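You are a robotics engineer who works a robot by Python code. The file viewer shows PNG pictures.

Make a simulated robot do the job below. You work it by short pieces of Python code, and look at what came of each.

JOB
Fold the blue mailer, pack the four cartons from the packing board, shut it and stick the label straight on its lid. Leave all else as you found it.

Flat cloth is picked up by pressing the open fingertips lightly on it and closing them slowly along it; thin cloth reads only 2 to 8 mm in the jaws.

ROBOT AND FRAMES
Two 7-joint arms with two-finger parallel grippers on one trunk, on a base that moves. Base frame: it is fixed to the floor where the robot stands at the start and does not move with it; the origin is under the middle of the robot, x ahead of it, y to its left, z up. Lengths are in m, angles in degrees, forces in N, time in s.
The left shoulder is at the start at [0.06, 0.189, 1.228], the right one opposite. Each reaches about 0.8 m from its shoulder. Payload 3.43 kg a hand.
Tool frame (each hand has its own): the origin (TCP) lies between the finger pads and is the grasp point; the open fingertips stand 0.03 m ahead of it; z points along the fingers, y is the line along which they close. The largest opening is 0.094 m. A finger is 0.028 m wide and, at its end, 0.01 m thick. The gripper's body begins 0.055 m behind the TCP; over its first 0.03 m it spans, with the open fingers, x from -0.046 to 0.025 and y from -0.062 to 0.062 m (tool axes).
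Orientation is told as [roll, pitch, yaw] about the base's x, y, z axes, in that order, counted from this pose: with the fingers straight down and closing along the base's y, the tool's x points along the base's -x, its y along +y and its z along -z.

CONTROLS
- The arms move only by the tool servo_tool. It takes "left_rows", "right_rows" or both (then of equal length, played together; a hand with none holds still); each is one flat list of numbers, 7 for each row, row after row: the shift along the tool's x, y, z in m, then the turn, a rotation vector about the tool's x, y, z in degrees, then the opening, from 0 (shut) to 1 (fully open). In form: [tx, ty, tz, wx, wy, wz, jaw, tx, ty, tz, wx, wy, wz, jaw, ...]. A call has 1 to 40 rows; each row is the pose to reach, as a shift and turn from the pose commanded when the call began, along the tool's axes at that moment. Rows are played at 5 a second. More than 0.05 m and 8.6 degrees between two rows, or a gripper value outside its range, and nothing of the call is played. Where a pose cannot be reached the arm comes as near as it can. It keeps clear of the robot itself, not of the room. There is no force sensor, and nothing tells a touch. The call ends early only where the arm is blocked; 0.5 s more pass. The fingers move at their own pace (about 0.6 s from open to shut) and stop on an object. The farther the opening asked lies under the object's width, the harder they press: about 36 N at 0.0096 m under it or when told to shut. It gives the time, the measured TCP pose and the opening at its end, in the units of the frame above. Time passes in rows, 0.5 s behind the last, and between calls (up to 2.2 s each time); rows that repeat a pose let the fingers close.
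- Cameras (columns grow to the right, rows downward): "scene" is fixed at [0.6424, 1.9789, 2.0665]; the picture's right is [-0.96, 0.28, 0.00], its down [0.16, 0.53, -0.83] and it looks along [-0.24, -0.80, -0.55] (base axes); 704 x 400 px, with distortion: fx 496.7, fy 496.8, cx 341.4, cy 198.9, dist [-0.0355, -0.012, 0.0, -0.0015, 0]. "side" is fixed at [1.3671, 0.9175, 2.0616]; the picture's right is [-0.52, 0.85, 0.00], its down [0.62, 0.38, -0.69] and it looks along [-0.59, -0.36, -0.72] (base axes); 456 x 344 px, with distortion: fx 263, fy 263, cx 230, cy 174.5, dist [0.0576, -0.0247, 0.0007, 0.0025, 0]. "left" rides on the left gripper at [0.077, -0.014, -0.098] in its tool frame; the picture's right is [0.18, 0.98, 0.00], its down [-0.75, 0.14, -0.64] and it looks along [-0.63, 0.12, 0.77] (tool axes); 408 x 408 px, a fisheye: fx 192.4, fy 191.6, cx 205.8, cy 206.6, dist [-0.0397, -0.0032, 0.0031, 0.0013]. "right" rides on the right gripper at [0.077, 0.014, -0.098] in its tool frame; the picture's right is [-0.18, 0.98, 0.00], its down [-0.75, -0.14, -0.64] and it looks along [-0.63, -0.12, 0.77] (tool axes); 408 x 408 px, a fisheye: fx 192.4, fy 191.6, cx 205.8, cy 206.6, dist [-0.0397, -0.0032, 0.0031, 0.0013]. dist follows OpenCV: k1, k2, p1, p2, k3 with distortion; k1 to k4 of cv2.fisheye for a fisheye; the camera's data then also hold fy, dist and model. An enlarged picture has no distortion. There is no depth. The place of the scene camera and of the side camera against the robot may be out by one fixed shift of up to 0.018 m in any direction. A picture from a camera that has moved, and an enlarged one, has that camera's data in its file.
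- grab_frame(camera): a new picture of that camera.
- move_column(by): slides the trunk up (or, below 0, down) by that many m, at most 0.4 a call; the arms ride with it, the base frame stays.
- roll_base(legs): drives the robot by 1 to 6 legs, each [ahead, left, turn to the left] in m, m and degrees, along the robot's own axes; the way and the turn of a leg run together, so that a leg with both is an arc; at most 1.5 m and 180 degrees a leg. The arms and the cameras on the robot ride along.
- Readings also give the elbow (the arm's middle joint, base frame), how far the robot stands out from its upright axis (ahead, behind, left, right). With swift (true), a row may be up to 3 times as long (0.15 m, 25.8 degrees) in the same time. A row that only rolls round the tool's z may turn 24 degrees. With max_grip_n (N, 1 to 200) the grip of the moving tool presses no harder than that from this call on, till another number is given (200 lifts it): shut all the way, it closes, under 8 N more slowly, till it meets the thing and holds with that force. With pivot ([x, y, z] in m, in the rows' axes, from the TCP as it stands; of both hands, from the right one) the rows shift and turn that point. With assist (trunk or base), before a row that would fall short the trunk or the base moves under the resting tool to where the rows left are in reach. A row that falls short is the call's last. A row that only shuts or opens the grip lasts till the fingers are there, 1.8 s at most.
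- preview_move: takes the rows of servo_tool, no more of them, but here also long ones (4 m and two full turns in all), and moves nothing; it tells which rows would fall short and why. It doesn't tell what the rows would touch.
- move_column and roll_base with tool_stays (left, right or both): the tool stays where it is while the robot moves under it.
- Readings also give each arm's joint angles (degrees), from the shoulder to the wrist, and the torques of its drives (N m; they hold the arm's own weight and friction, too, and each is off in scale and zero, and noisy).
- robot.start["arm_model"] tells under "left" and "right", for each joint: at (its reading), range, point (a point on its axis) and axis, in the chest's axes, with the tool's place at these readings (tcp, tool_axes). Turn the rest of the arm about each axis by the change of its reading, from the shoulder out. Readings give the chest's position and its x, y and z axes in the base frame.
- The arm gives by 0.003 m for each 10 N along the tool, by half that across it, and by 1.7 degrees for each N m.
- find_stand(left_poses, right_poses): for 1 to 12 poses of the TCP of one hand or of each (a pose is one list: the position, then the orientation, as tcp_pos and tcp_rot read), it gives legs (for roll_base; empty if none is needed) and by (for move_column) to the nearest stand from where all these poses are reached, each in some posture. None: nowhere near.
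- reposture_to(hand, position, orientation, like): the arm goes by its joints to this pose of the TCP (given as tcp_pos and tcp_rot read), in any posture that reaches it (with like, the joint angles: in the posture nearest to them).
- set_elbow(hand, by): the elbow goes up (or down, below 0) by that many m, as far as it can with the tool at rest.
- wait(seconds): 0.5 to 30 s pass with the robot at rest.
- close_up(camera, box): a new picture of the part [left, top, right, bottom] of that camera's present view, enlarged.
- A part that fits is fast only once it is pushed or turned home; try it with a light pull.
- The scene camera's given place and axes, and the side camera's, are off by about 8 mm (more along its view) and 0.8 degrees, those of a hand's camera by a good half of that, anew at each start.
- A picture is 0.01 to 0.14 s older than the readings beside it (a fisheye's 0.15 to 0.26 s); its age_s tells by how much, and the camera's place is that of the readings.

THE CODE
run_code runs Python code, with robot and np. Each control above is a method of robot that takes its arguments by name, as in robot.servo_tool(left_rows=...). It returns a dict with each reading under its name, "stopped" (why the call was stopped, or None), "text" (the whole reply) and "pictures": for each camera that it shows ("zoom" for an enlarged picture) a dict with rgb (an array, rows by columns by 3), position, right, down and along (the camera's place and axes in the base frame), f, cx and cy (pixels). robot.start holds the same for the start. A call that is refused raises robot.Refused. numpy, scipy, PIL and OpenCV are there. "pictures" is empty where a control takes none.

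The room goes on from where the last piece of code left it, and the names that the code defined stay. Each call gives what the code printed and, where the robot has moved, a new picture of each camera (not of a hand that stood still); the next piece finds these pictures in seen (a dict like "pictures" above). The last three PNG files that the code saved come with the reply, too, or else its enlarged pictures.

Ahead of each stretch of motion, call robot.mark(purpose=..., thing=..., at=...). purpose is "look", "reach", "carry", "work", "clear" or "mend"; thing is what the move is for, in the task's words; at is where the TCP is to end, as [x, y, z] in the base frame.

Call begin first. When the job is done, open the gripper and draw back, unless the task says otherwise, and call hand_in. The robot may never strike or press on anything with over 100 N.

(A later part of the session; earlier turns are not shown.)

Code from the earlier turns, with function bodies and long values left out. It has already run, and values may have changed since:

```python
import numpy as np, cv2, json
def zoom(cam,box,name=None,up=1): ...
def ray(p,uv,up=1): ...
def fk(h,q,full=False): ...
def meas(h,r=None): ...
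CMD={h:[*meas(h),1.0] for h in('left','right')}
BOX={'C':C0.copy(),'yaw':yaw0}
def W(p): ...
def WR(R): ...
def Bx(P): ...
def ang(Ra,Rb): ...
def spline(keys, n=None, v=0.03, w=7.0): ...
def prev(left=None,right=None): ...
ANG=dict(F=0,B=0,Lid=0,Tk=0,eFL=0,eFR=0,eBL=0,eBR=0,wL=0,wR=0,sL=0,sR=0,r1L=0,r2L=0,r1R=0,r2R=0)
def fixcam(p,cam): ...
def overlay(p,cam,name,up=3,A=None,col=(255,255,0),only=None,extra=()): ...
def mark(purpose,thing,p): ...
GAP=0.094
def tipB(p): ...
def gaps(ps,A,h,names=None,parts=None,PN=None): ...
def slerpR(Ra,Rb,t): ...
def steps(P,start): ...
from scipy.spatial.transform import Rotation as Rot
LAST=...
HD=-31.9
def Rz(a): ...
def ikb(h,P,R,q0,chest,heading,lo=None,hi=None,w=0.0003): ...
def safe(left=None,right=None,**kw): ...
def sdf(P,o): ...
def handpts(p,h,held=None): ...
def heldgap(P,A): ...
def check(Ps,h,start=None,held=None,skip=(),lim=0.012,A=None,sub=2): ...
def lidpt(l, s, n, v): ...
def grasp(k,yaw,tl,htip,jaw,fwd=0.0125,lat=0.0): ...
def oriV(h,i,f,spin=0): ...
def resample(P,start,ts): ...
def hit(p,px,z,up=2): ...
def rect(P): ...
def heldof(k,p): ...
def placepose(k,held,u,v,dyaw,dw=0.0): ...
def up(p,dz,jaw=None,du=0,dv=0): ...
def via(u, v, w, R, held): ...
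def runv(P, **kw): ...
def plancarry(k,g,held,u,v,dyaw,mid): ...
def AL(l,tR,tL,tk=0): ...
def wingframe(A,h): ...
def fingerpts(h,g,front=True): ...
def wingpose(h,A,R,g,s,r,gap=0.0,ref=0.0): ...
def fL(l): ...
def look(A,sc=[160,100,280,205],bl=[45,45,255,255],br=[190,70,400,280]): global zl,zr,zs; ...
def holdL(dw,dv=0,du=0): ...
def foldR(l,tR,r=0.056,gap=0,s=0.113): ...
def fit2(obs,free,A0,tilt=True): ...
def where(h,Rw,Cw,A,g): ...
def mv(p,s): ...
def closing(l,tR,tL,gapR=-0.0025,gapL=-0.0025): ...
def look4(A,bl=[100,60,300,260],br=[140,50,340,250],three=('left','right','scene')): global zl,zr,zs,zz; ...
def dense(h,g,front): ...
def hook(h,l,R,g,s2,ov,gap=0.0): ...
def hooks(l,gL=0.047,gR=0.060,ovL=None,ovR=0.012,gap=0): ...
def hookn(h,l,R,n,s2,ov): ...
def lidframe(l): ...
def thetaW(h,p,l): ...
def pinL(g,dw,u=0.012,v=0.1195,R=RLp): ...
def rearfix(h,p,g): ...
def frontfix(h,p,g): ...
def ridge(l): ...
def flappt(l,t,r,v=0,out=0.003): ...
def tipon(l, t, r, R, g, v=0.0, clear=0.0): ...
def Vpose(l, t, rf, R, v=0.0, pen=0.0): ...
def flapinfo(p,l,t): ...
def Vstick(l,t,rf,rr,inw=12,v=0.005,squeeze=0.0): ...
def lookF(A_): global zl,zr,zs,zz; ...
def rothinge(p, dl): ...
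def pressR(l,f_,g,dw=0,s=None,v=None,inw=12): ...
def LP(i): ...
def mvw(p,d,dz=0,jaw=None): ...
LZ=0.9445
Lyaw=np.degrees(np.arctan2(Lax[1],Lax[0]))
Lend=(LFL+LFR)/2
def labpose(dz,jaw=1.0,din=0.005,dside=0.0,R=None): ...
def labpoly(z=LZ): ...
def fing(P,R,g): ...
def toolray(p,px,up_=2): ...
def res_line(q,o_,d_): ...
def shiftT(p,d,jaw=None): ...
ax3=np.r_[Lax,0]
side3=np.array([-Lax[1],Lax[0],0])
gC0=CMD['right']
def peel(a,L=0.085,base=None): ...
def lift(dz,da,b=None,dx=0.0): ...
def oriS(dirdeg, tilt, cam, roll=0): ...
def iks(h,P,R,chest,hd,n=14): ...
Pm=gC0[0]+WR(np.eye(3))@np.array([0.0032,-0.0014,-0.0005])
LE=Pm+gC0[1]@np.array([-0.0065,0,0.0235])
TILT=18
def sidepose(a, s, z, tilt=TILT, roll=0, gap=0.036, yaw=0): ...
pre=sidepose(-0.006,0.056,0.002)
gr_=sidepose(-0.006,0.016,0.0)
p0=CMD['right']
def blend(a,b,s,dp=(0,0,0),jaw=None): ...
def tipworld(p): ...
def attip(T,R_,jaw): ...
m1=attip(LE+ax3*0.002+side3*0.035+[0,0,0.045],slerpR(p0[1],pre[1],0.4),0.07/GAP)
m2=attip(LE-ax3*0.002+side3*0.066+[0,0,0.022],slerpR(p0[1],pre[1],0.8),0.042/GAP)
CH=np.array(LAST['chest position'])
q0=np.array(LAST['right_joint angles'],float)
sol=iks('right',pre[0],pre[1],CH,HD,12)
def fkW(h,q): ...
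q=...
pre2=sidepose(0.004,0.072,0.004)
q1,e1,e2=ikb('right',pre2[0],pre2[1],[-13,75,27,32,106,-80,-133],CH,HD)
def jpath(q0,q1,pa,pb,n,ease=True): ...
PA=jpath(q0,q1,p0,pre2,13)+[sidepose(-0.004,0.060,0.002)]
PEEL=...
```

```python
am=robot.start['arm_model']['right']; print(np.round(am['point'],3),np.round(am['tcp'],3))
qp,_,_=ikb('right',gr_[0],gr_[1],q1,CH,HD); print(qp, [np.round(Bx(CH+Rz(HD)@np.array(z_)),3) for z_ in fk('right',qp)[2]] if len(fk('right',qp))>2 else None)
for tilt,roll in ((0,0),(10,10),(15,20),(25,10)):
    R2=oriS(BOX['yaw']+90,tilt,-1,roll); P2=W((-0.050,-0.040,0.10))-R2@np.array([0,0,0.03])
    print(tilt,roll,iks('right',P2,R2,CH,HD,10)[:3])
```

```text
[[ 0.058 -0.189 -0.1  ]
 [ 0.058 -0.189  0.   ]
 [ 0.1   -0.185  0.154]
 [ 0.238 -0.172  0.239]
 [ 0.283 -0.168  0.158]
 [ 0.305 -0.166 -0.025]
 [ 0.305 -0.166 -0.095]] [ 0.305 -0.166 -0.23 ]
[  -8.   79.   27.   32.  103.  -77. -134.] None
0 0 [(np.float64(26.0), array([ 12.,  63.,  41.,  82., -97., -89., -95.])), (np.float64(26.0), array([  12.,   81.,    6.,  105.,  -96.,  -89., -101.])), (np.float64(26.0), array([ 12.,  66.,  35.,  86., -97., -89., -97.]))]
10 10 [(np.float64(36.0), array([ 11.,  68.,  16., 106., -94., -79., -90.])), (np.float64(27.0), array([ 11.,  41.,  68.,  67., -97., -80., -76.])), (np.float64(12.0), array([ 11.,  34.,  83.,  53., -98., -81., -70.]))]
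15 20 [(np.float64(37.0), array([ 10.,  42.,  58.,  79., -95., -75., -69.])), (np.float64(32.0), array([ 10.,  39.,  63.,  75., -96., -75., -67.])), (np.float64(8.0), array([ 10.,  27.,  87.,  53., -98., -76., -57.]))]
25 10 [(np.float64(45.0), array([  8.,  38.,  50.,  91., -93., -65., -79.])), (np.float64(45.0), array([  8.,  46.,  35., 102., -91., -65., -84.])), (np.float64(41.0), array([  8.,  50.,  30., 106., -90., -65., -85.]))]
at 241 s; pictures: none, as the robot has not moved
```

```python
def wristof(p): return p[0]-p[1][:,2]*0.205
def carry(pa,a_par,pb,b_par,n,lift=0.0):
    out=[]; wa=wristof(pa); wb=wristof(pb)
    for s in np.arange(1,n+1)/n:
        d,t,r_=[a*(1-s)+b*s for a,b in zip(a_par,b_par)]; R_=oriS(d,t,-1,r_)
        w_=wa*(1-s)+wb*s+np.array([0,0,lift*np.sin(np.pi*s)]); out.append((w_+R_[:,2]*0.205,R_,0.0))
    return out
bpar=(BOX['yaw']+90,10,5); R2=oriS(bpar[0],bpar[1],-1,bpar[2]); pB=attip(W((-0.050,-0.040,0.16)),R2,0)
CA=carry(PEEL[-1],(Lyaw-90,TILT,24),pB,bpar,10)
pB2=attip(W((-0.050,-0.040,0.095)),R2,0)
PA=jpath(q0,q1,p0,pre2,15)+[sidepose(-0.004,0.060,0.002)]
print(prev(None,PA+[gr_]+PEEL[1::2]+CA+[pB2]))
q=qp
for p in PEEL[1::2]+CA+[pB2]:
    q,e1,e2=ikb('right',p[0],p[1],q,CH,HD); pts=fk('right',q,True)[2]
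    print(q,e1,e2,'tip',tipB(p),'elbow',np.round(Bx(CH+Rz(HD)@pts[3]),2),'wrist',np.round(Bx(wristof(p)),3))
```

```text
every row is in reach
[  -8.   69.   34.   36.  103.  -77. -120.] 0.0 0.0 tip [ 0.1899 -0.3415  0.1067] elbow [-0.06 -0.17  0.36] wrist [ 0.14  -0.124  0.179]
[  -8.   53.   44.   44.  102.  -76. -104.] 0.0 0.0 tip [ 0.1656 -0.347   0.1487] elbow [-0.07 -0.18  0.41] wrist [ 0.116 -0.129  0.221]
[  -9.   43.   47.   52.  102.  -77. -106.] 0.0 0.0 tip [ 0.1538 -0.3497  0.1937] elbow [-0.09 -0.18  0.45] wrist [ 0.104 -0.132  0.266]
[  -7.   40.   51.   55.   86.  -66. -105.] 0.0 0.0 tip [ 0.1995 -0.341   0.1903] elbow [-0.09 -0.19  0.46] wrist [ 0.089 -0.146  0.26 ]
[  -6.   36.   55.   56.   68.  -58. -101.] 0.0 0.0 tip [ 0.2363 -0.3156  0.1869] elbow [-0.1  -0.19  0.46] wrist [ 0.074 -0.16   0.253]
[ -4.  33.  60.  57.  47. -52. -94.] 0.0 0.0 tip [ 0.2597 -0.2766  0.1835] elbow [-0.11 -0.2   0.46] wrist [ 0.058 -0.174  0.247]
[ -3.  30.  64.  58.  23. -49. -85.] 0.0 0.0 tip [ 0.2661 -0.2283  0.1801] elbow [-0.11 -0.21  0.46] wrist [ 0.043 -0.188  0.24 ]
[ -1.  28.  67.  61.  -0. -51. -75.] 0.0 0.0 tip [ 0.2538 -0.1762  0.1767] elbow [-0.12 -0.22  0.46] wrist [ 0.027 -0.202  0.234]
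[  1.  27.  68.  64. -22. -57. -69.] 0.0 0.0 tip [ 0.2222 -0.1257  0.1733] elbow [-0.12 -0.22  0.47] wrist [ 0.012 -0.216  0.227]
[  3.  26.  69.  67. -42. -64. -67.] 0.0 0.0 tip [ 0.1726 -0.0825  0.17  ] elbow [-0.12 -0.23  0.47] wrist [-0.004 -0.23   0.22 ]
[  6.  25.  70.  69. -61. -71. -68.] 0.0 0.0 tip [ 0.1077 -0.0514  0.1667] elbow [-0.12 -0.24  0.47] wrist [-0.019 -0.243  0.214]
[  8.  25.  72.  71. -79. -77. -71.] 0.0 0.0 tip [ 0.0319 -0.0364  0.1633] elbow [-0.13 -0.25  0.46] wrist [-0.035 -0.257  0.207]
[ 11.  24.  73.  73. -98. -81. -75.] 0.0 0.0 tip [-0.05 -0.04  0.16] elbow [-0.13 -0.26  0.46] wrist [-0.05  -0.271  0.201]
[ 11.  40.  72.  62. -97. -81. -79.] 0.0 0.0 tip [-0.05  -0.04   0.095] elbow [-0.11 -0.27  0.4 ] wrist [-0.05  -0.271  0.136]
at 241 s; pictures: scene, side
```

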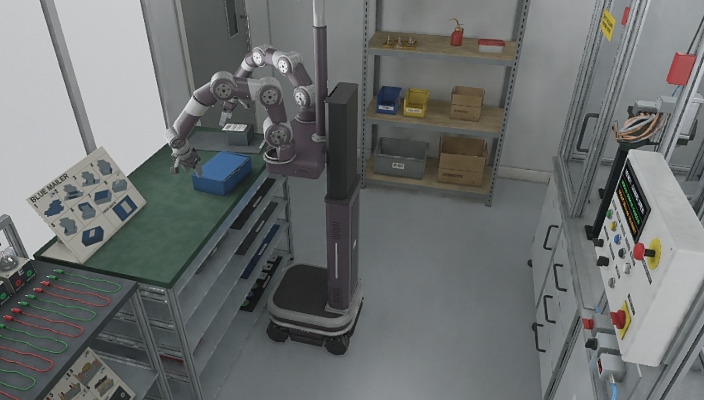

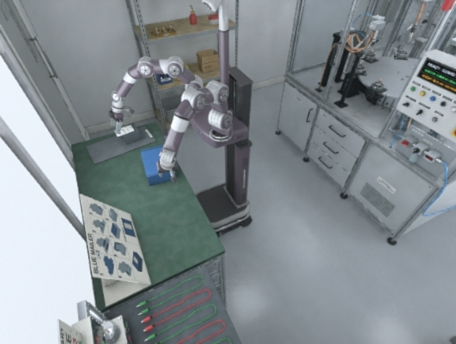

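```python
mark('reach','label: pinch its free end flat from the side',gr_)
print(max(ang(a[1],b[1]) for a,b in zip([p0]+PA[:-1],PA)))
r=safe(None,PA)
P,R=meas('right')
zr2=zoom('right',[90,60,250,220],'t.png',1); zs2=zoom('scene',[214,116,240,138],'t.png',1); zz2=zoom('side',[108,124,138,148],'t.png',1)
overlay(zr2,'right','a.png',2,ANG,only=[],extra=fing(P,R,0.036)); overlay(zs2,'scene','b.png',2,ANG,only=[],extra=fing(P,R,0.036)); overlay(zz2,'side','c.png',2,ANG,only=[],extra=fing(P,R,0.036))
```

```text
8.191512536094264
left tip(B) [-0.0276  0.2326  0.1702] err mm [ 1.  -0.6  0.2] deg 0.2 gap 0.05 q [26.1, 7.2, 58.1, 74.5, 32.0, 52.9, -147.4] tq [0.49, -9.84, -8.27, -3.21, 0.52, 0.38, -0.28]
right tip(B) [ 0.1906 -0.2956  0.0821] err mm [1.4 0.9 1.4] deg 0.7 gap 0.036 q [-13.4, 87.4, 0.3, 55.5, 105.0, -78.7, -126.8] tq [0.38, -18.1, -9.08, -3.12, -0.78, -0.8, 0.03]
t 244.4 stopped None chest [0.2397, 0.1271, 1.2358] [0.2371, 0.1262, -31.9]
at 244 s; pictures: scene, right, side, a.png, b.png, c.png
```

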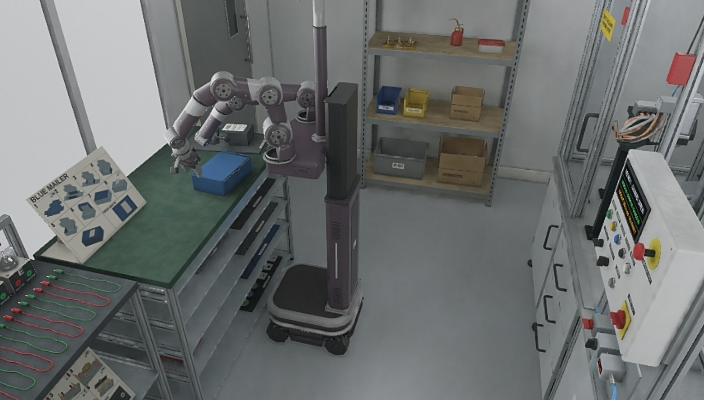

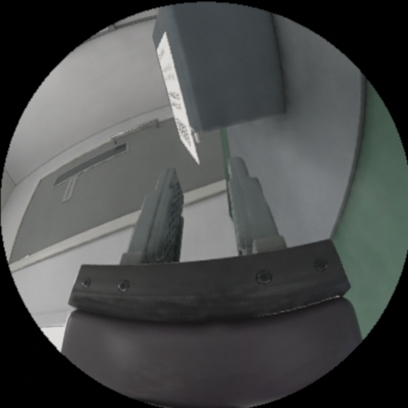

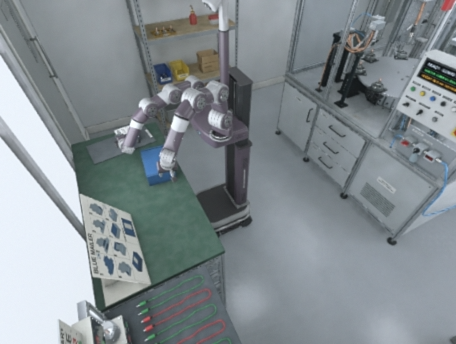

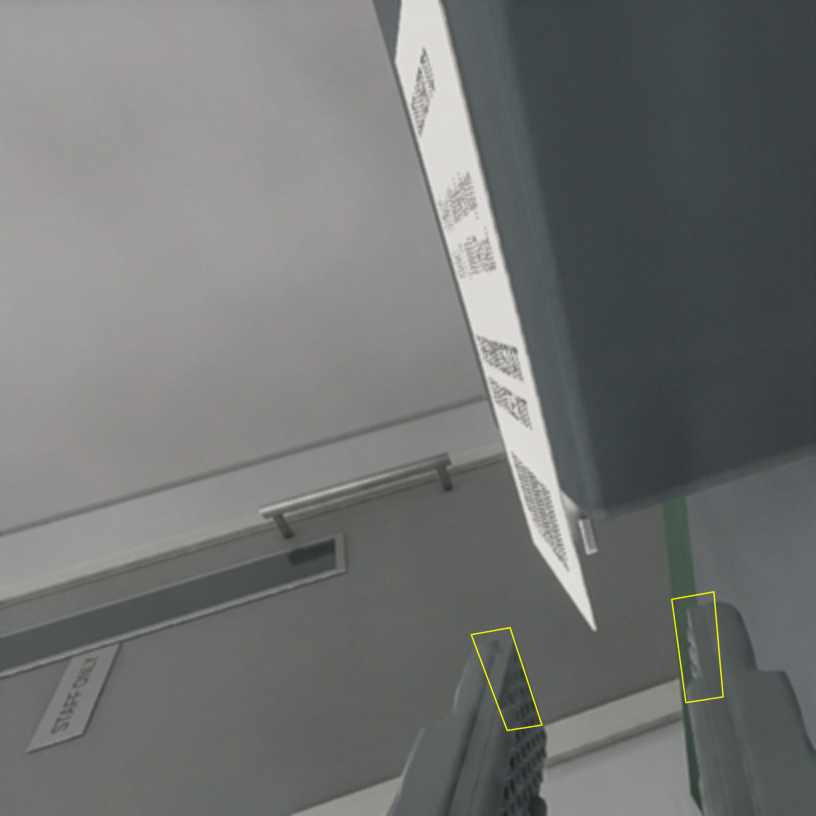

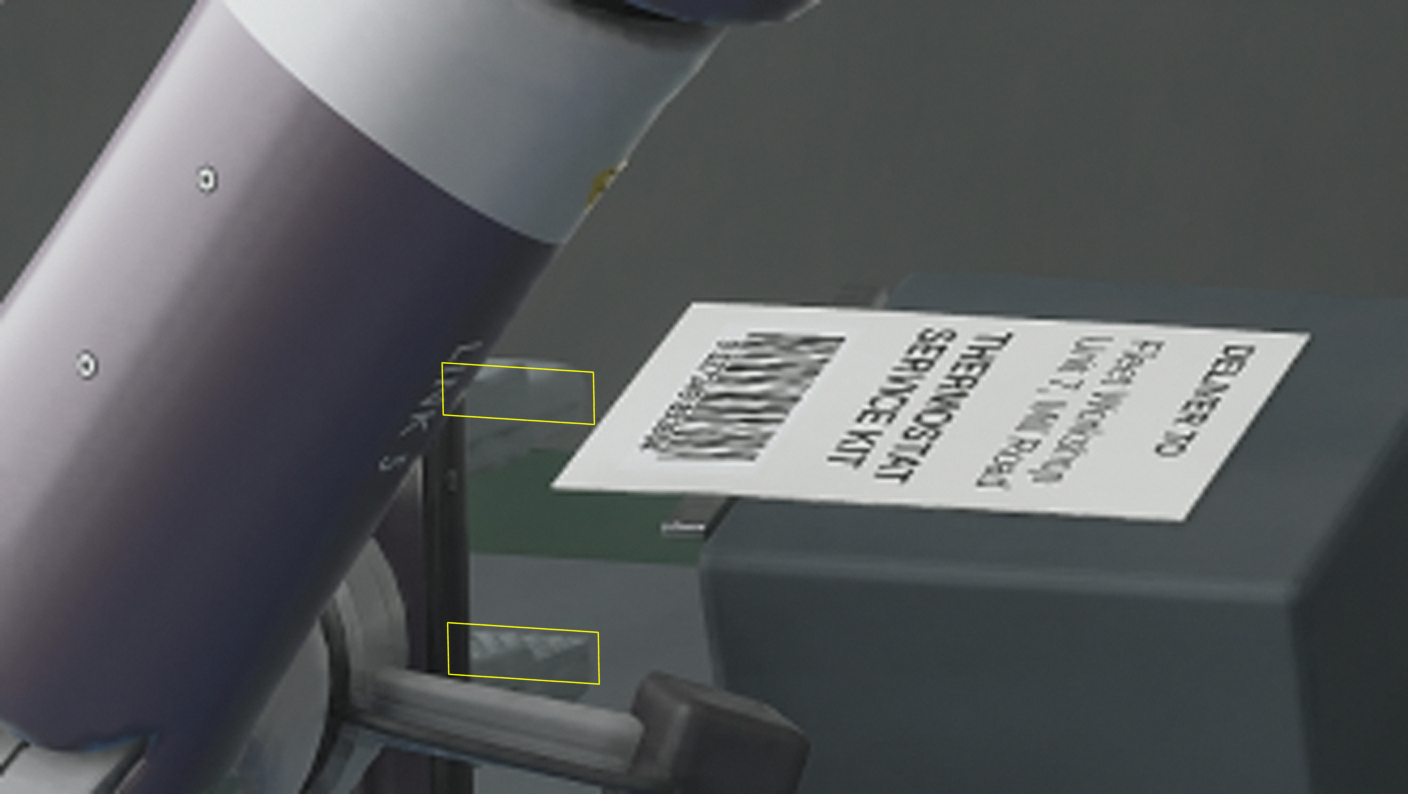

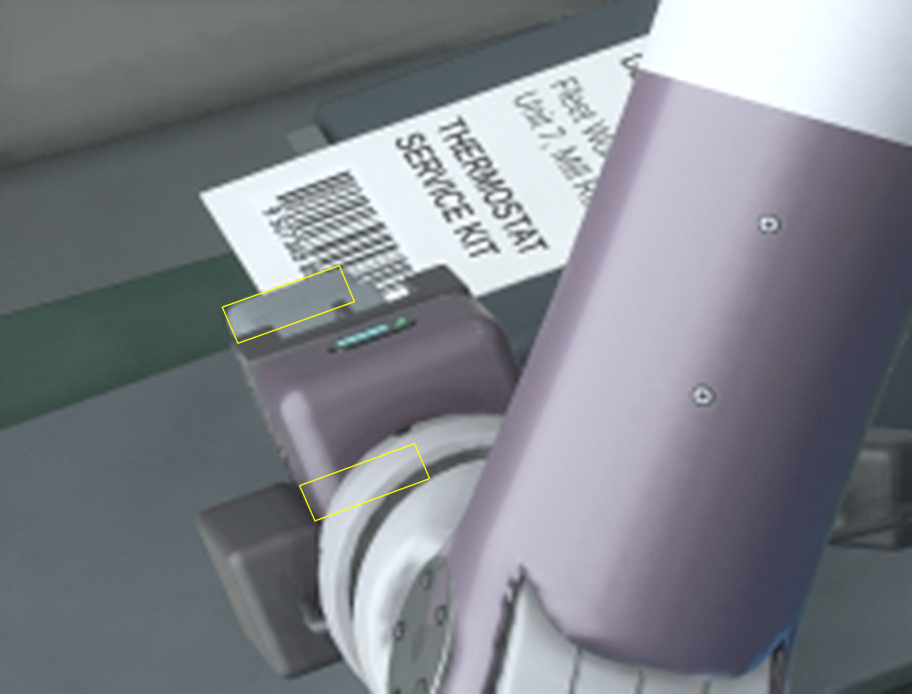

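```python
s3=fixcam(zs2,'scene'); d3=fixcam(zz2,'side')
def tri2(rays_):
    A_=np.zeros((3,3)); b_=np.zeros(3)
    for o_,d_ in rays_:
        M=np.eye(3)-np.outer(d_,d_); A_+=M; b_+=M@o_
    q=np.linalg.solve(A_,b_); return q,[round(float(np.linalg.norm(res_line(q,*r_)))*1000,1) for r_ in rays_]
off=np.array([0.0015,-0.004,0.004])
def hray(p,px):
    o_,d_=ray(fixcam(p,'right'),px,2); return o_+R@off,d_
def sray(px,sh=(8,-4)): return ray(s3,(px[0]+sh[0],px[1]+sh[1]),2)
Tm=P+R@np.array([0,0,0.03])
def asz(q): d_=q-Tm; return np.round([d_@ax3,d_@side3,d_[2]],4)
for nm,hp,sp,dp in (('FL',(596,631),(550,487),None),('FR',(534,545),(692,302),(199,193)),('bar',(592,554),(662,524),None)):
    rs=[hray(zr2,hp),sray(sp)]+([ray(d3,dp,2)] if dp else [])
    q,e=tri2(rs); print(nm,'from tip centre a,s,z',asz(q),e)
print('LE-based FL',asz(LE+side3*0.038),'cam FL',asz(np.array([0.5776,-0.4452,0.945])))
print('cmd tip - meas tip',asz(tipworld(CMD['right'])))
```

```text
FL from tip centre a,s,z [-0.0002 -0.0218 -0.0017] [1.5, 1.5]
FR from tip centre a,s,z [-0.0005 -0.0947 -0.0011] [1.7, 0.8, 1.4]
bar from tip centre a,s,z [-0.0246 -0.0089 -0.0018] [1.1, 1.1]
LE-based FL [ 0.0021 -0.0226 -0.0034] cam FL [ 0.0004 -0.0156 -0.0009]
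cmd tip - meas tip [-0.0019 -0.0006 -0.0014]
at 244 s; pictures: none, as the robot has not moved
```

```python
c0=CMD['right']
def mvL(p,a=0,s=0,z=0,jaw=None): return (p[0]+ax3*a+side3*s+np.array([0,0,z]),p[1],p[2] if jaw is None else jaw)
gIn=mvL(c0,-0.0065,-0.044,-0.002)
mark('reach','label: pinch its free end flat from the side',gIn)
r=safe(None,[mvL(c0,-0.004,-0.014,-0.002),mvL(c0,-0.0065,-0.032,-0.002),gIn])
zr2=zoom('right',[130,90,270,230],'a.png',2); zs2=zoom('scene',[214,116,240,138],'b.png',2); zz2=zoom('side',[108,124,138,148],'c.png',2)
```

```text
left tip(B) [-0.0277  0.2328  0.1702] err mm [ 0.9 -0.5  0.2] deg 0.2 gap 0.05 q [26.1, 7.1, 58.1, 74.5, 32.0, 52.9, -147.4] tq [0.42, -10.12, -7.98, -3.23, 0.49, 0.38, -0.24]
right tip(B) [ 0.1953 -0.3402  0.0805] err mm [2.8 0.7 1.7] deg 0.5 gap 0.036 q [-8.3, 85.8, 1.8, 57.8, 100.7, -75.5, -125.4] tq [-0.26, -17.53, -9.17, -3.17, -0.73, -0.88, 0.03]
t 245.4 stopped None chest [0.2398, 0.1272, 1.2358] [0.2371, 0.1262, -31.9]
at 245 s; pictures: scene, right, side, a.png, b.png, c.png
```

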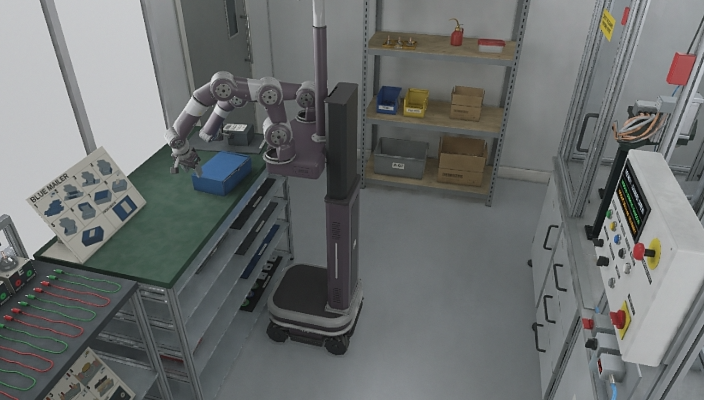

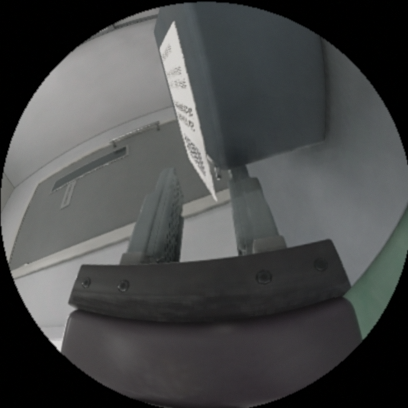

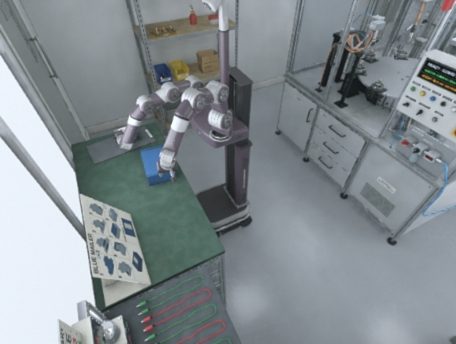

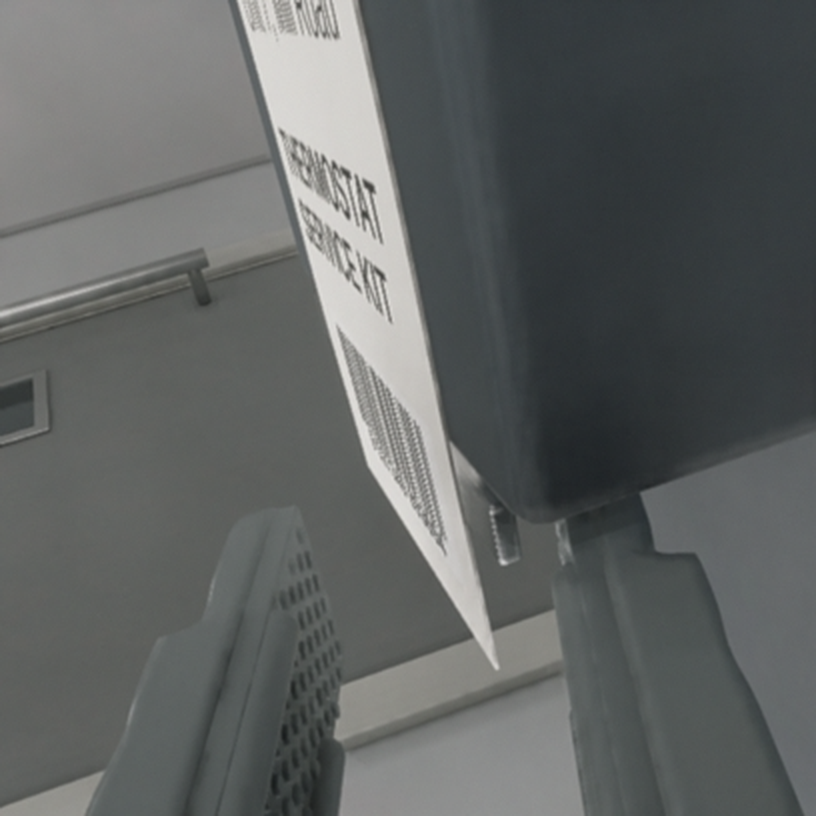

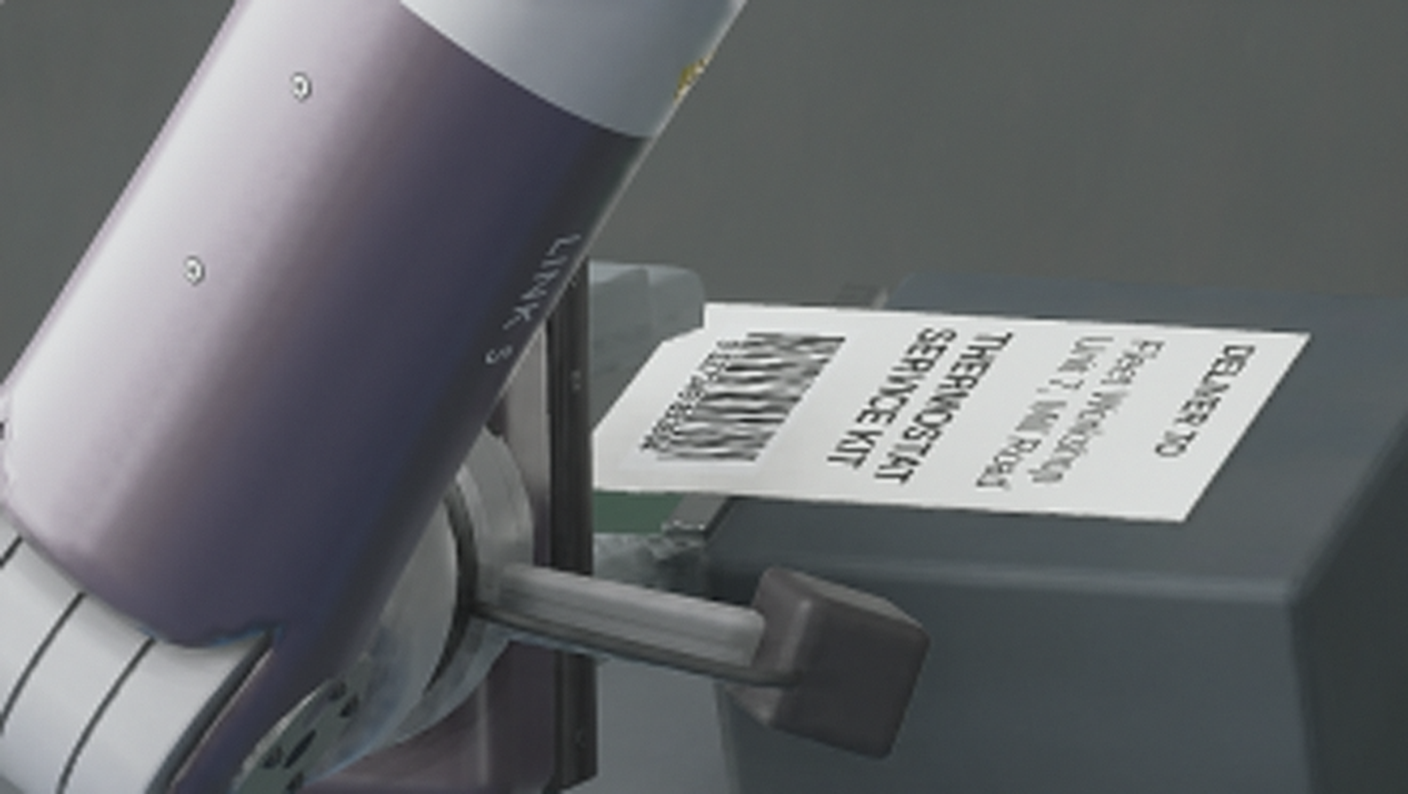

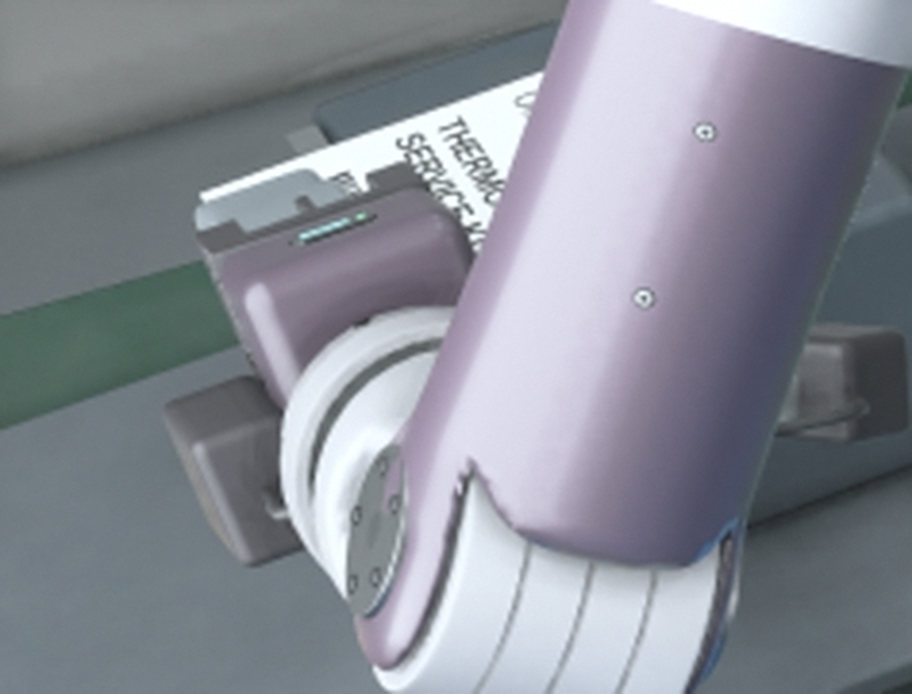

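```python
gS=mvL(CMD['right'],-0.0015,0,0,0.0)
offc=gS[0]-sidepose(-0.006,0.016,0.0)[0]; print(np.round(offc,4))
def sp2(a_,z_,r_,tilt=TILT,s=0.016):
    p=sidepose(a_,s,z_,tilt=tilt,roll=r_,gap=0); return (p[0]+offc,p[1],0.0)
mark('reach','label: shut the fingers on its free end',gS)
r=safe(None,[gS,gS,gS],max_grip_n=200,quiet=True); print(r['right_finger_gap'])
PEEL=[sp2(*k) for k in ((-0.007,0.010,6),(-0.012,0.025,13),(-0.022,0.042,20))]
mark('carry','label: peel it off the dispenser',PEEL[-1])
r=safe(None,PEEL)
zr2=zoom('right',[100,50,260,210],'a.png',2); zs2=zoom('scene',[216,110,244,134],'b.png',2); zz2=zoom('side',[108,120,138,144],'c.png',2)
```

```text
[-0.0055  0.0025  0.    ]
0.0
left tip(B) [-0.0275  0.2342  0.1679] err mm [ 1.1  0.9 -2.1] deg 0.3 gap 0.05 q [26.1, 7.2, 58.1, 74.5, 32.0, 53.0, -147.3] tq [0.3, -9.83, -8.09, -3.36, 0.53, 0.34, -0.21]
right tip(B) [ 0.1759 -0.345   0.122 ] err mm [ 0.4 -0.3  1.3] deg 0.6 gap 0.0 q [-8.3, 73.2, 7.0, 69.4, 99.5, -74.6, -101.0] tq [-0.6, -16.96, -9.13, -2.8, -0.67, -0.92, 0.04]
t 247.2 stopped None chest [0.2393, 0.1263, 1.2365] [0.2371, 0.1262, -31.9]
at 247 s; pictures: scene, right, side, a.png, b.png, c.png
```

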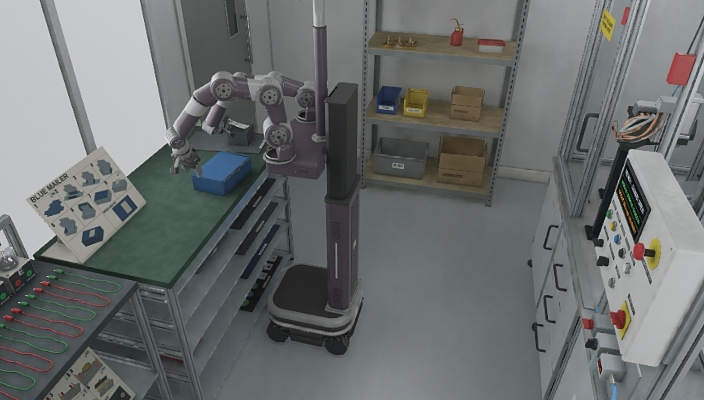

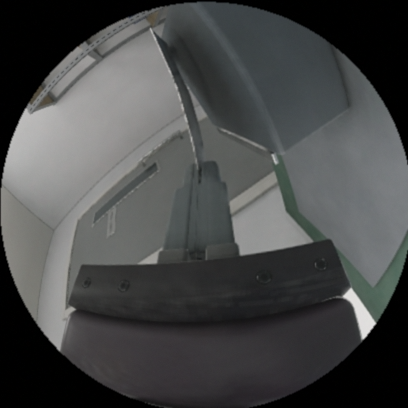

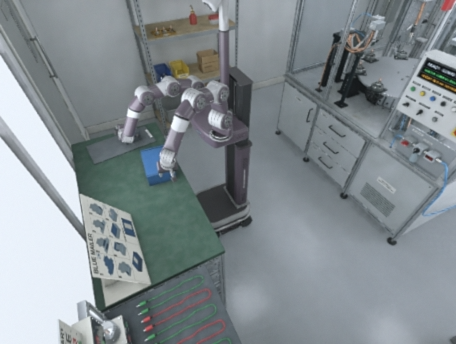

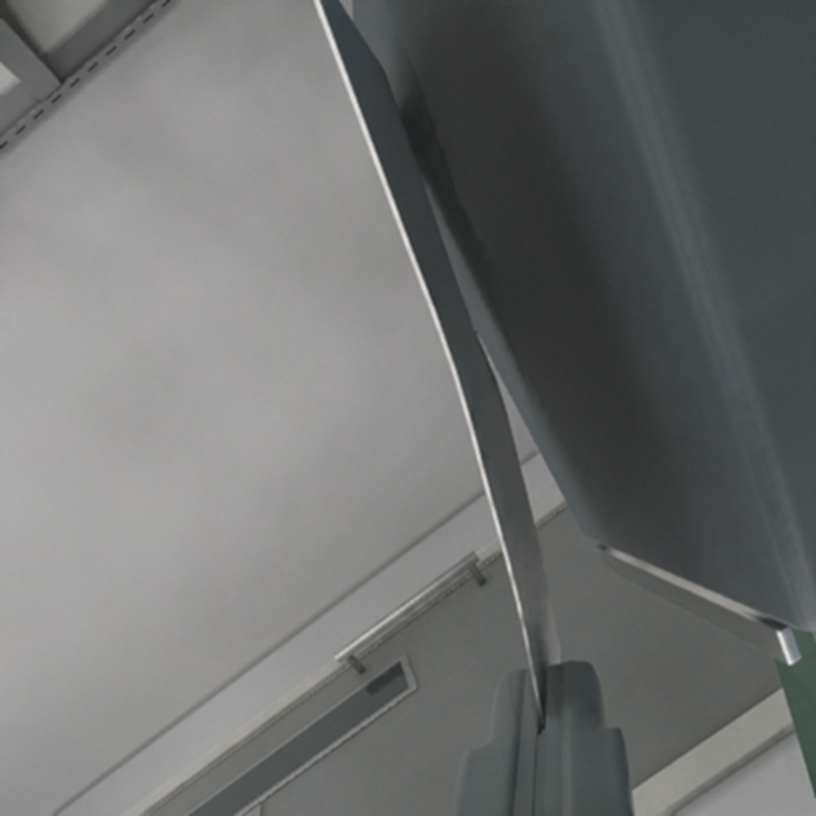

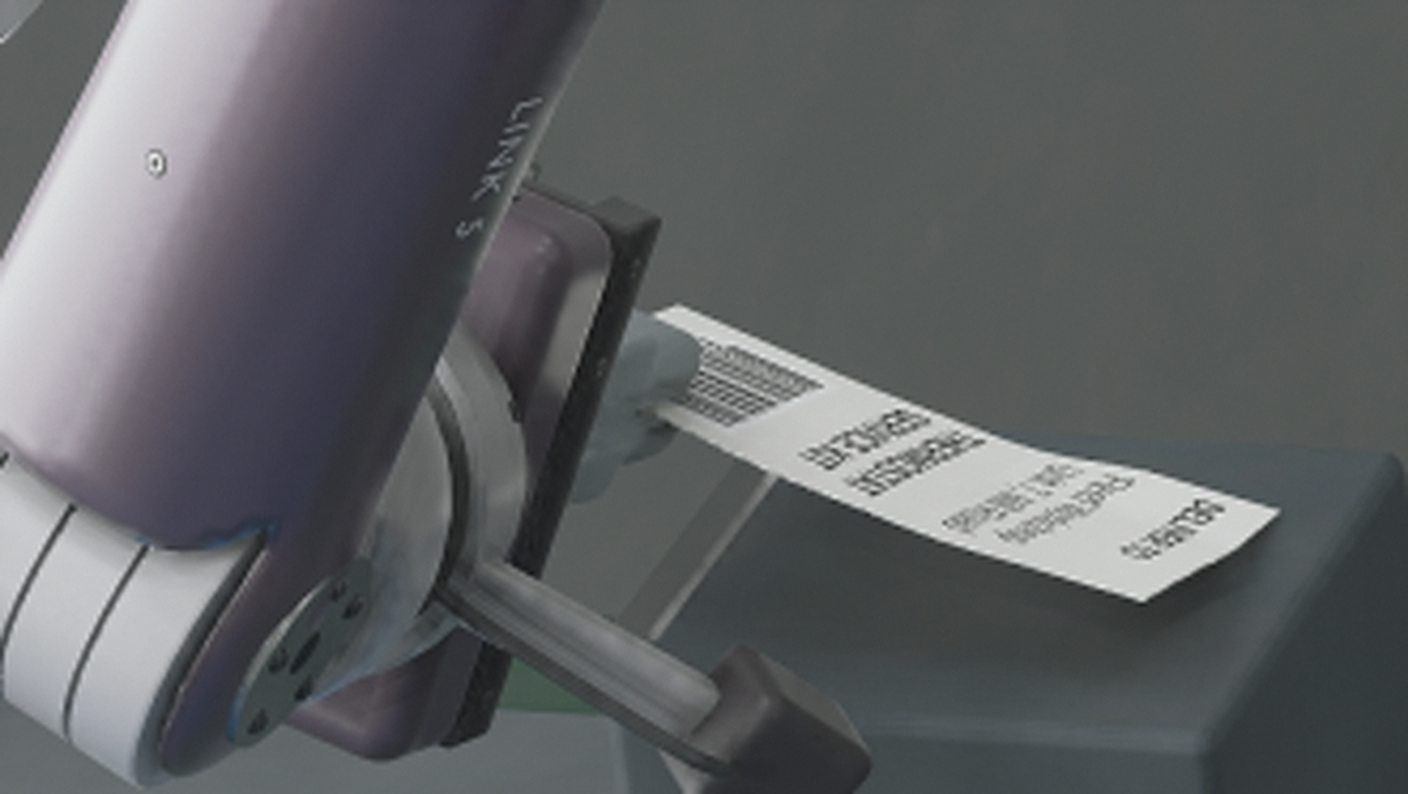

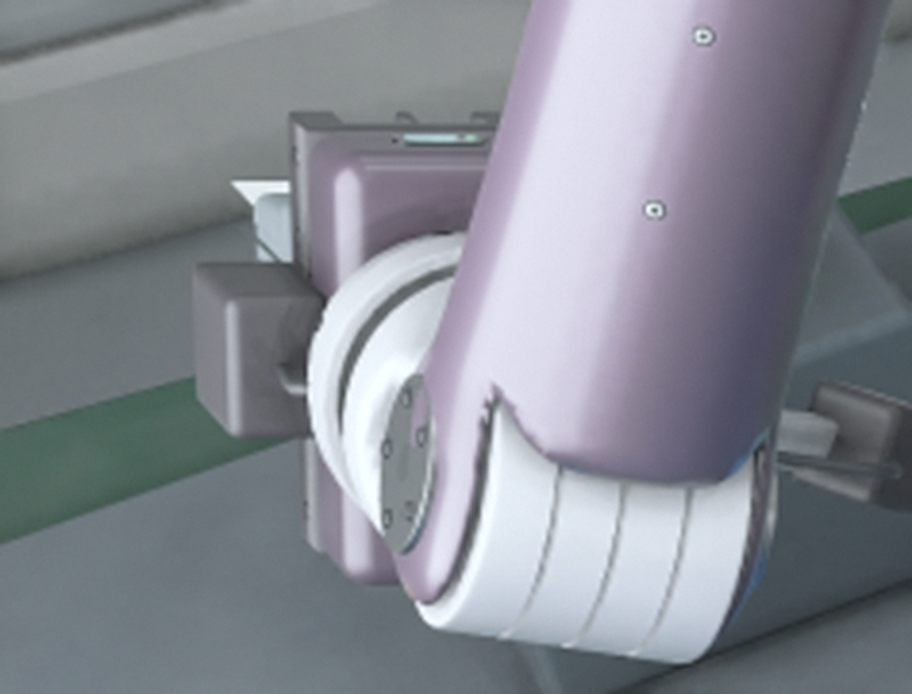

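```python
PEEL=[sp2(-0.028,0.058,20),sp2(-0.031,0.078,16,tilt=17),sp2(-0.030,0.098,10,tilt=15)]
mark('carry','label: lift it off the dispenser',PEEL[-1])
r=safe(None,PEEL)
zr2=zoom('right',[100,20,260,180],'a.png',2); zs2=zoom('scene',[214,100,246,128],'b.png',2); zz2=zoom('side',[104,110,146,148],'c.png',2)
```

```text
left tip(B) [-0.0272  0.2342  0.1679] err mm [ 1.4  0.9 -2.1] deg 0.2 gap 0.05 q [26.1, 7.2, 58.1, 74.5, 32.0, 52.9, -147.3] tq [0.45, -10.41, -8.0, -3.05, 0.55, 0.35, -0.28]
right tip(B) [ 0.1685 -0.3466  0.1783] err mm [ 0.9 -0.1  1.7] deg 0.3 gap 0.0 q [-8.8, 65.0, 7.2, 76.9, 98.7, -77.5, -111.4] tq [-0.05, -16.2, -9.04, -3.22, -0.63, -1.0, 0.05]
t 248.4 stopped None chest [0.2395, 0.1261, 1.2365] [0.2371, 0.1262, -31.9]
at 248 s; pictures: scene, right, side, a.png, b.png, c.png
```

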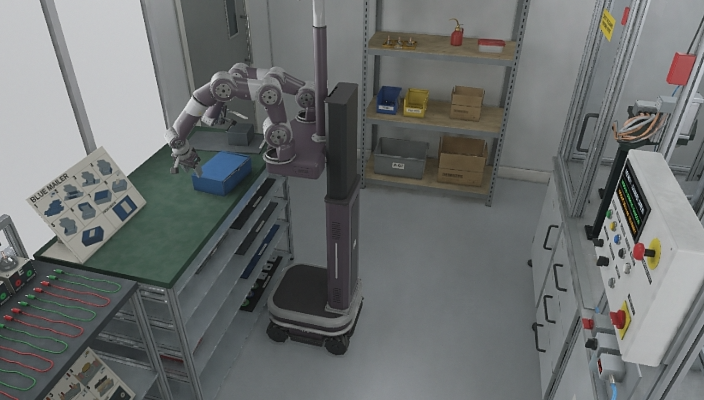

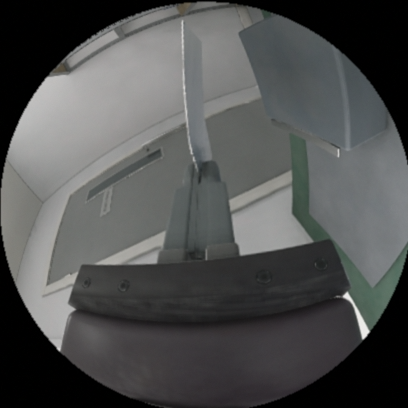

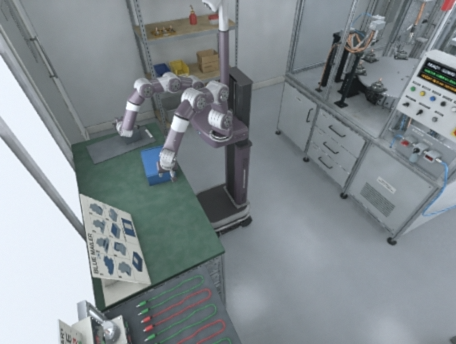

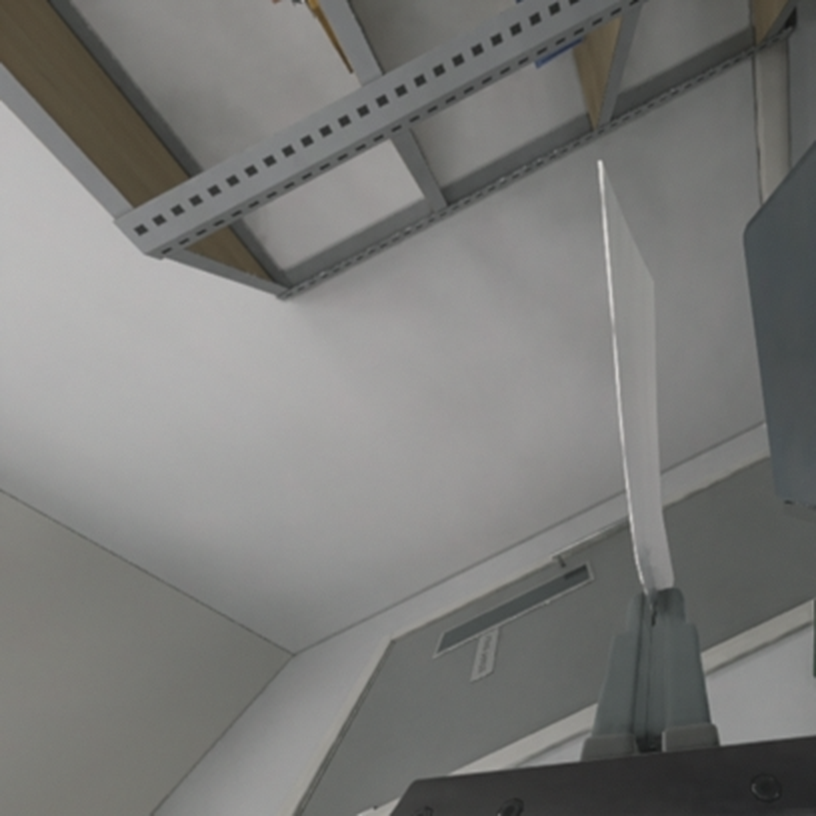

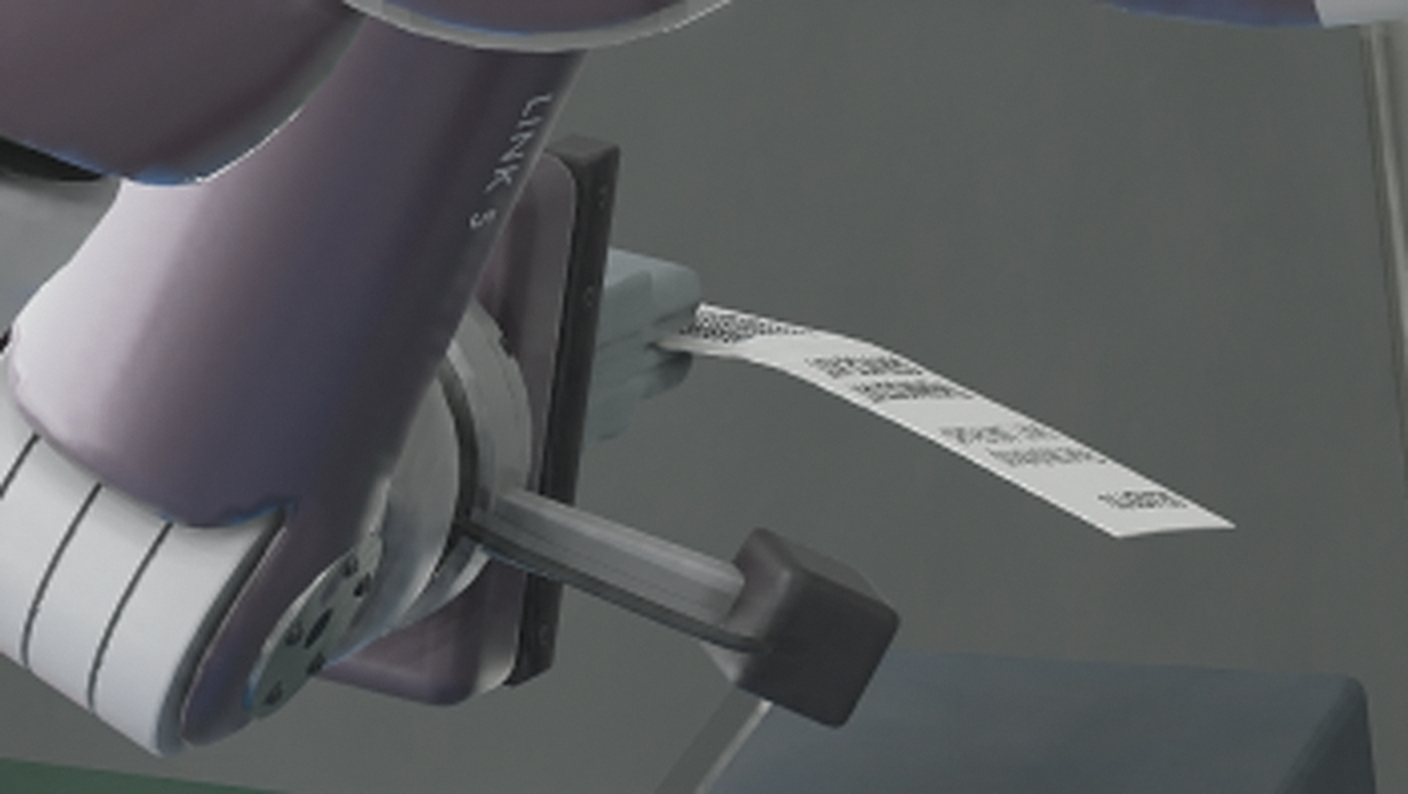

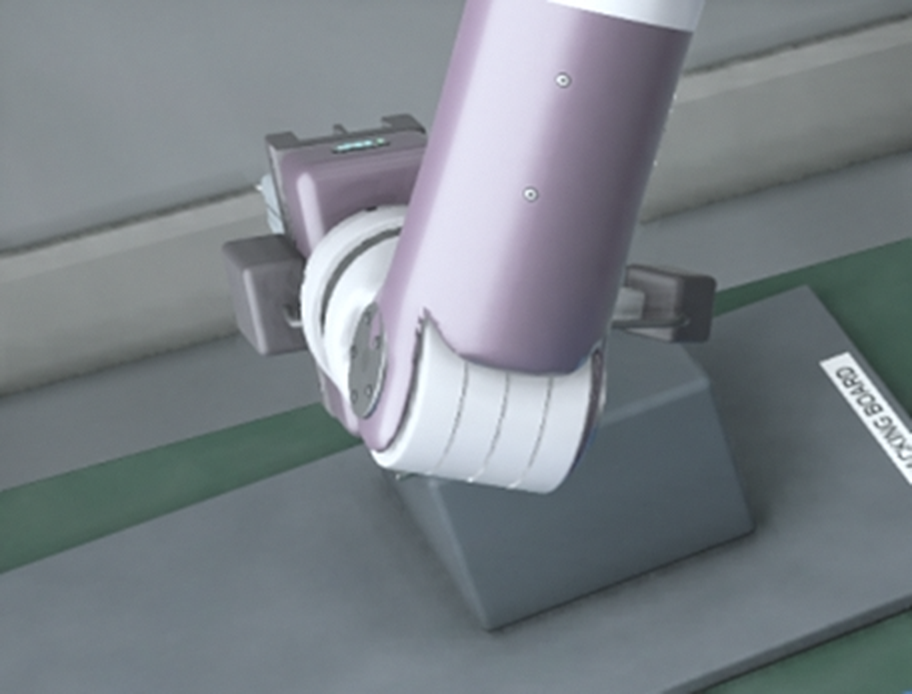

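```python
LABON=False
bpar=(BOX['yaw']+90,5,-3); R2=oriS(bpar[0],bpar[1],-1,bpar[2]); pB=attip(W((-0.051,-0.041,0.145)),R2,0)
def carry2(pa,a_par,pb,b_par,n):
    out=[]; wa=wristof(pa); wb=wristof(pb)
    for k in np.arange(1,n+1)/n:
        s=0.75*k+0.25*(3*k**2-2*k**3)
        d,t,r_=[a*(1-s)+b*s for a,b in zip(a_par,b_par)]; R_=oriS(d,t,-1,r_)
        w_=wa*(1-s)+wb*s+np.array([0,0,0.012*np.sin(np.pi*s)]); out.append((w_+R_[:,2]*0.205,R_,0.0))
    return out
CA=carry2(CMD['right'],(Lyaw-90,15,10),pB,bpar,23)
print(max(ang(a[1],b[1]) for a,b in zip([CMD['right']]+CA[:-1],CA)),max(np.linalg.norm(a[0]-b[0]) for a,b in zip([CMD['right']]+CA[:-1],CA)))
print(check(CA,'right',skip=('red','yellow','black','green'),lim=0.03))
lowp=attip(W((-0.054,-0.043,0.094)),R2,0)
print({k:round(float(v),4) for k,v in gaps(lowp,ANG,'right').items() if v<0.02})
t=prev(None,CA+[lowp]); print(t)
if 'every row' in t:
    mark('carry','label: to the lid',lowp)
    r=safe(None,CA)
    zr2=zoom('right',[100,20,260,180],'a.png',2); zs2=zoom('scene',[196,138,256,188],'b.png',2); zz2=zoom('side',[128,134,184,186],'c.png',2)
```

```text
8.325439167172815 0.030216221660201787
Traceback (most recent call last):
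  File "code141", line 39, in check
    D=handpts(q,h,held); g=dict(gaps(q,A,h))
                                ~~~~^^^^^^^
  File "code76", line 28, in gaps
    p,R=inB(ps); PN=PN or panels(A); out={}
                          ~~~~~~^^^
  File "code13", line 14, in panels
    TF=hinge((-HU,0,HZ),(0,1,0),A['F']); add('F',TF,[(-HU,-.12),(-.156,-.12),(-.156,.12),(-HU,.12)])
  File "code13", line 5, in hinge
    R=Rot.from_rotvec(np.array(axis,float)*np.radians(a)).as_matrix(); p=np.array(p,float); return Tm(R,p-R@p)
                                                                                                   ~~^^^^^^^^^
TypeError: 'numpy.ndarray' object is not callable
at 248 s; pictures: none, as the robot has not moved
```

```python
def Tm(R_,t_):
    M=np.eye(4); M[:3,:3]=R_; M[:3,3]=t_; return M
print(check(CA,'right',skip=('red','yellow','black','green'),lim=0.03))
lowp=attip(W((-0.054,-0.043,0.094)),R2,0)
print({k:round(float(v),4) for k,v in gaps(lowp,ANG,'right').items() if v<0.02})
t=prev(None,CA+[lowp]); print(t)
if 'every row' in t:
    mark('carry','label: to the lid',lowp)
    r=safe(None,CA)
    zr2=zoom('right',[100,20,260,180],'a.png',2); zs2=zoom('scene',[196,138,256,188],'b.png',2); zz2=zoom('side',[128,134,184,186],'c.png',2)
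```

```text
{'sR/body': (0.0272, 22), 'rR/body': (0.0264, 22), 'iR/body': (0.03, 22), 'F/body': (0.0299, 22)}
{'F/tip': 0.0147, 'F/fing': 0.0127, 'F/body': 0.0139, 'F/gbox': 0.0149, 'Lid/tip': 0.0082, 'Lid/fing': 0.0041, 'Tk/tip': 0.0115, 'Tk/fing': 0.0081, 'eFR/fing': 0.0105, 'eFR/body': 0.0125, 'eFR/gbox': 0.014, 'wR/fing': 0.009, 'sR/fing': 0.008, 'sR/body': 0.0098, 'sR/gbox': 0.0109, 'rR/fing': 0.0061, 'rR/body': 0.0112, 'rR/gbox': 0.0123, 'iR/fing': 0.0075, 'iR/body': 0.0163, 'iR/gbox': 0.0174}
every row is in reach
left tip(B) [-0.0274  0.2338  0.168 ] err mm [ 1.2  0.5 -2. ] deg 0.2 gap 0.05 q [26.1, 6.9, 59.8, 73.0, 31.9, 53.0, -147.3] tq [0.55, -9.81, -8.14, -3.14, 0.5, 0.36, -0.29]
right tip(B) [-0.0507 -0.0425  0.1453] err mm [ 0.2 -1.4  0.4] deg 0.4 gap 0.0 q [12.3, 55.8, 30.7, 100.2, -96.3, -83.9, -100.1] tq [0.58, -12.58, -5.87, 0.42, -0.22, -1.12, 0.03]
t 253.5 stopped None chest [0.2393, 0.1274, 1.24] [0.2371, 0.1262, -31.9]
at 253 s; pictures: scene, right, side, a.png, b.png, c.png
```

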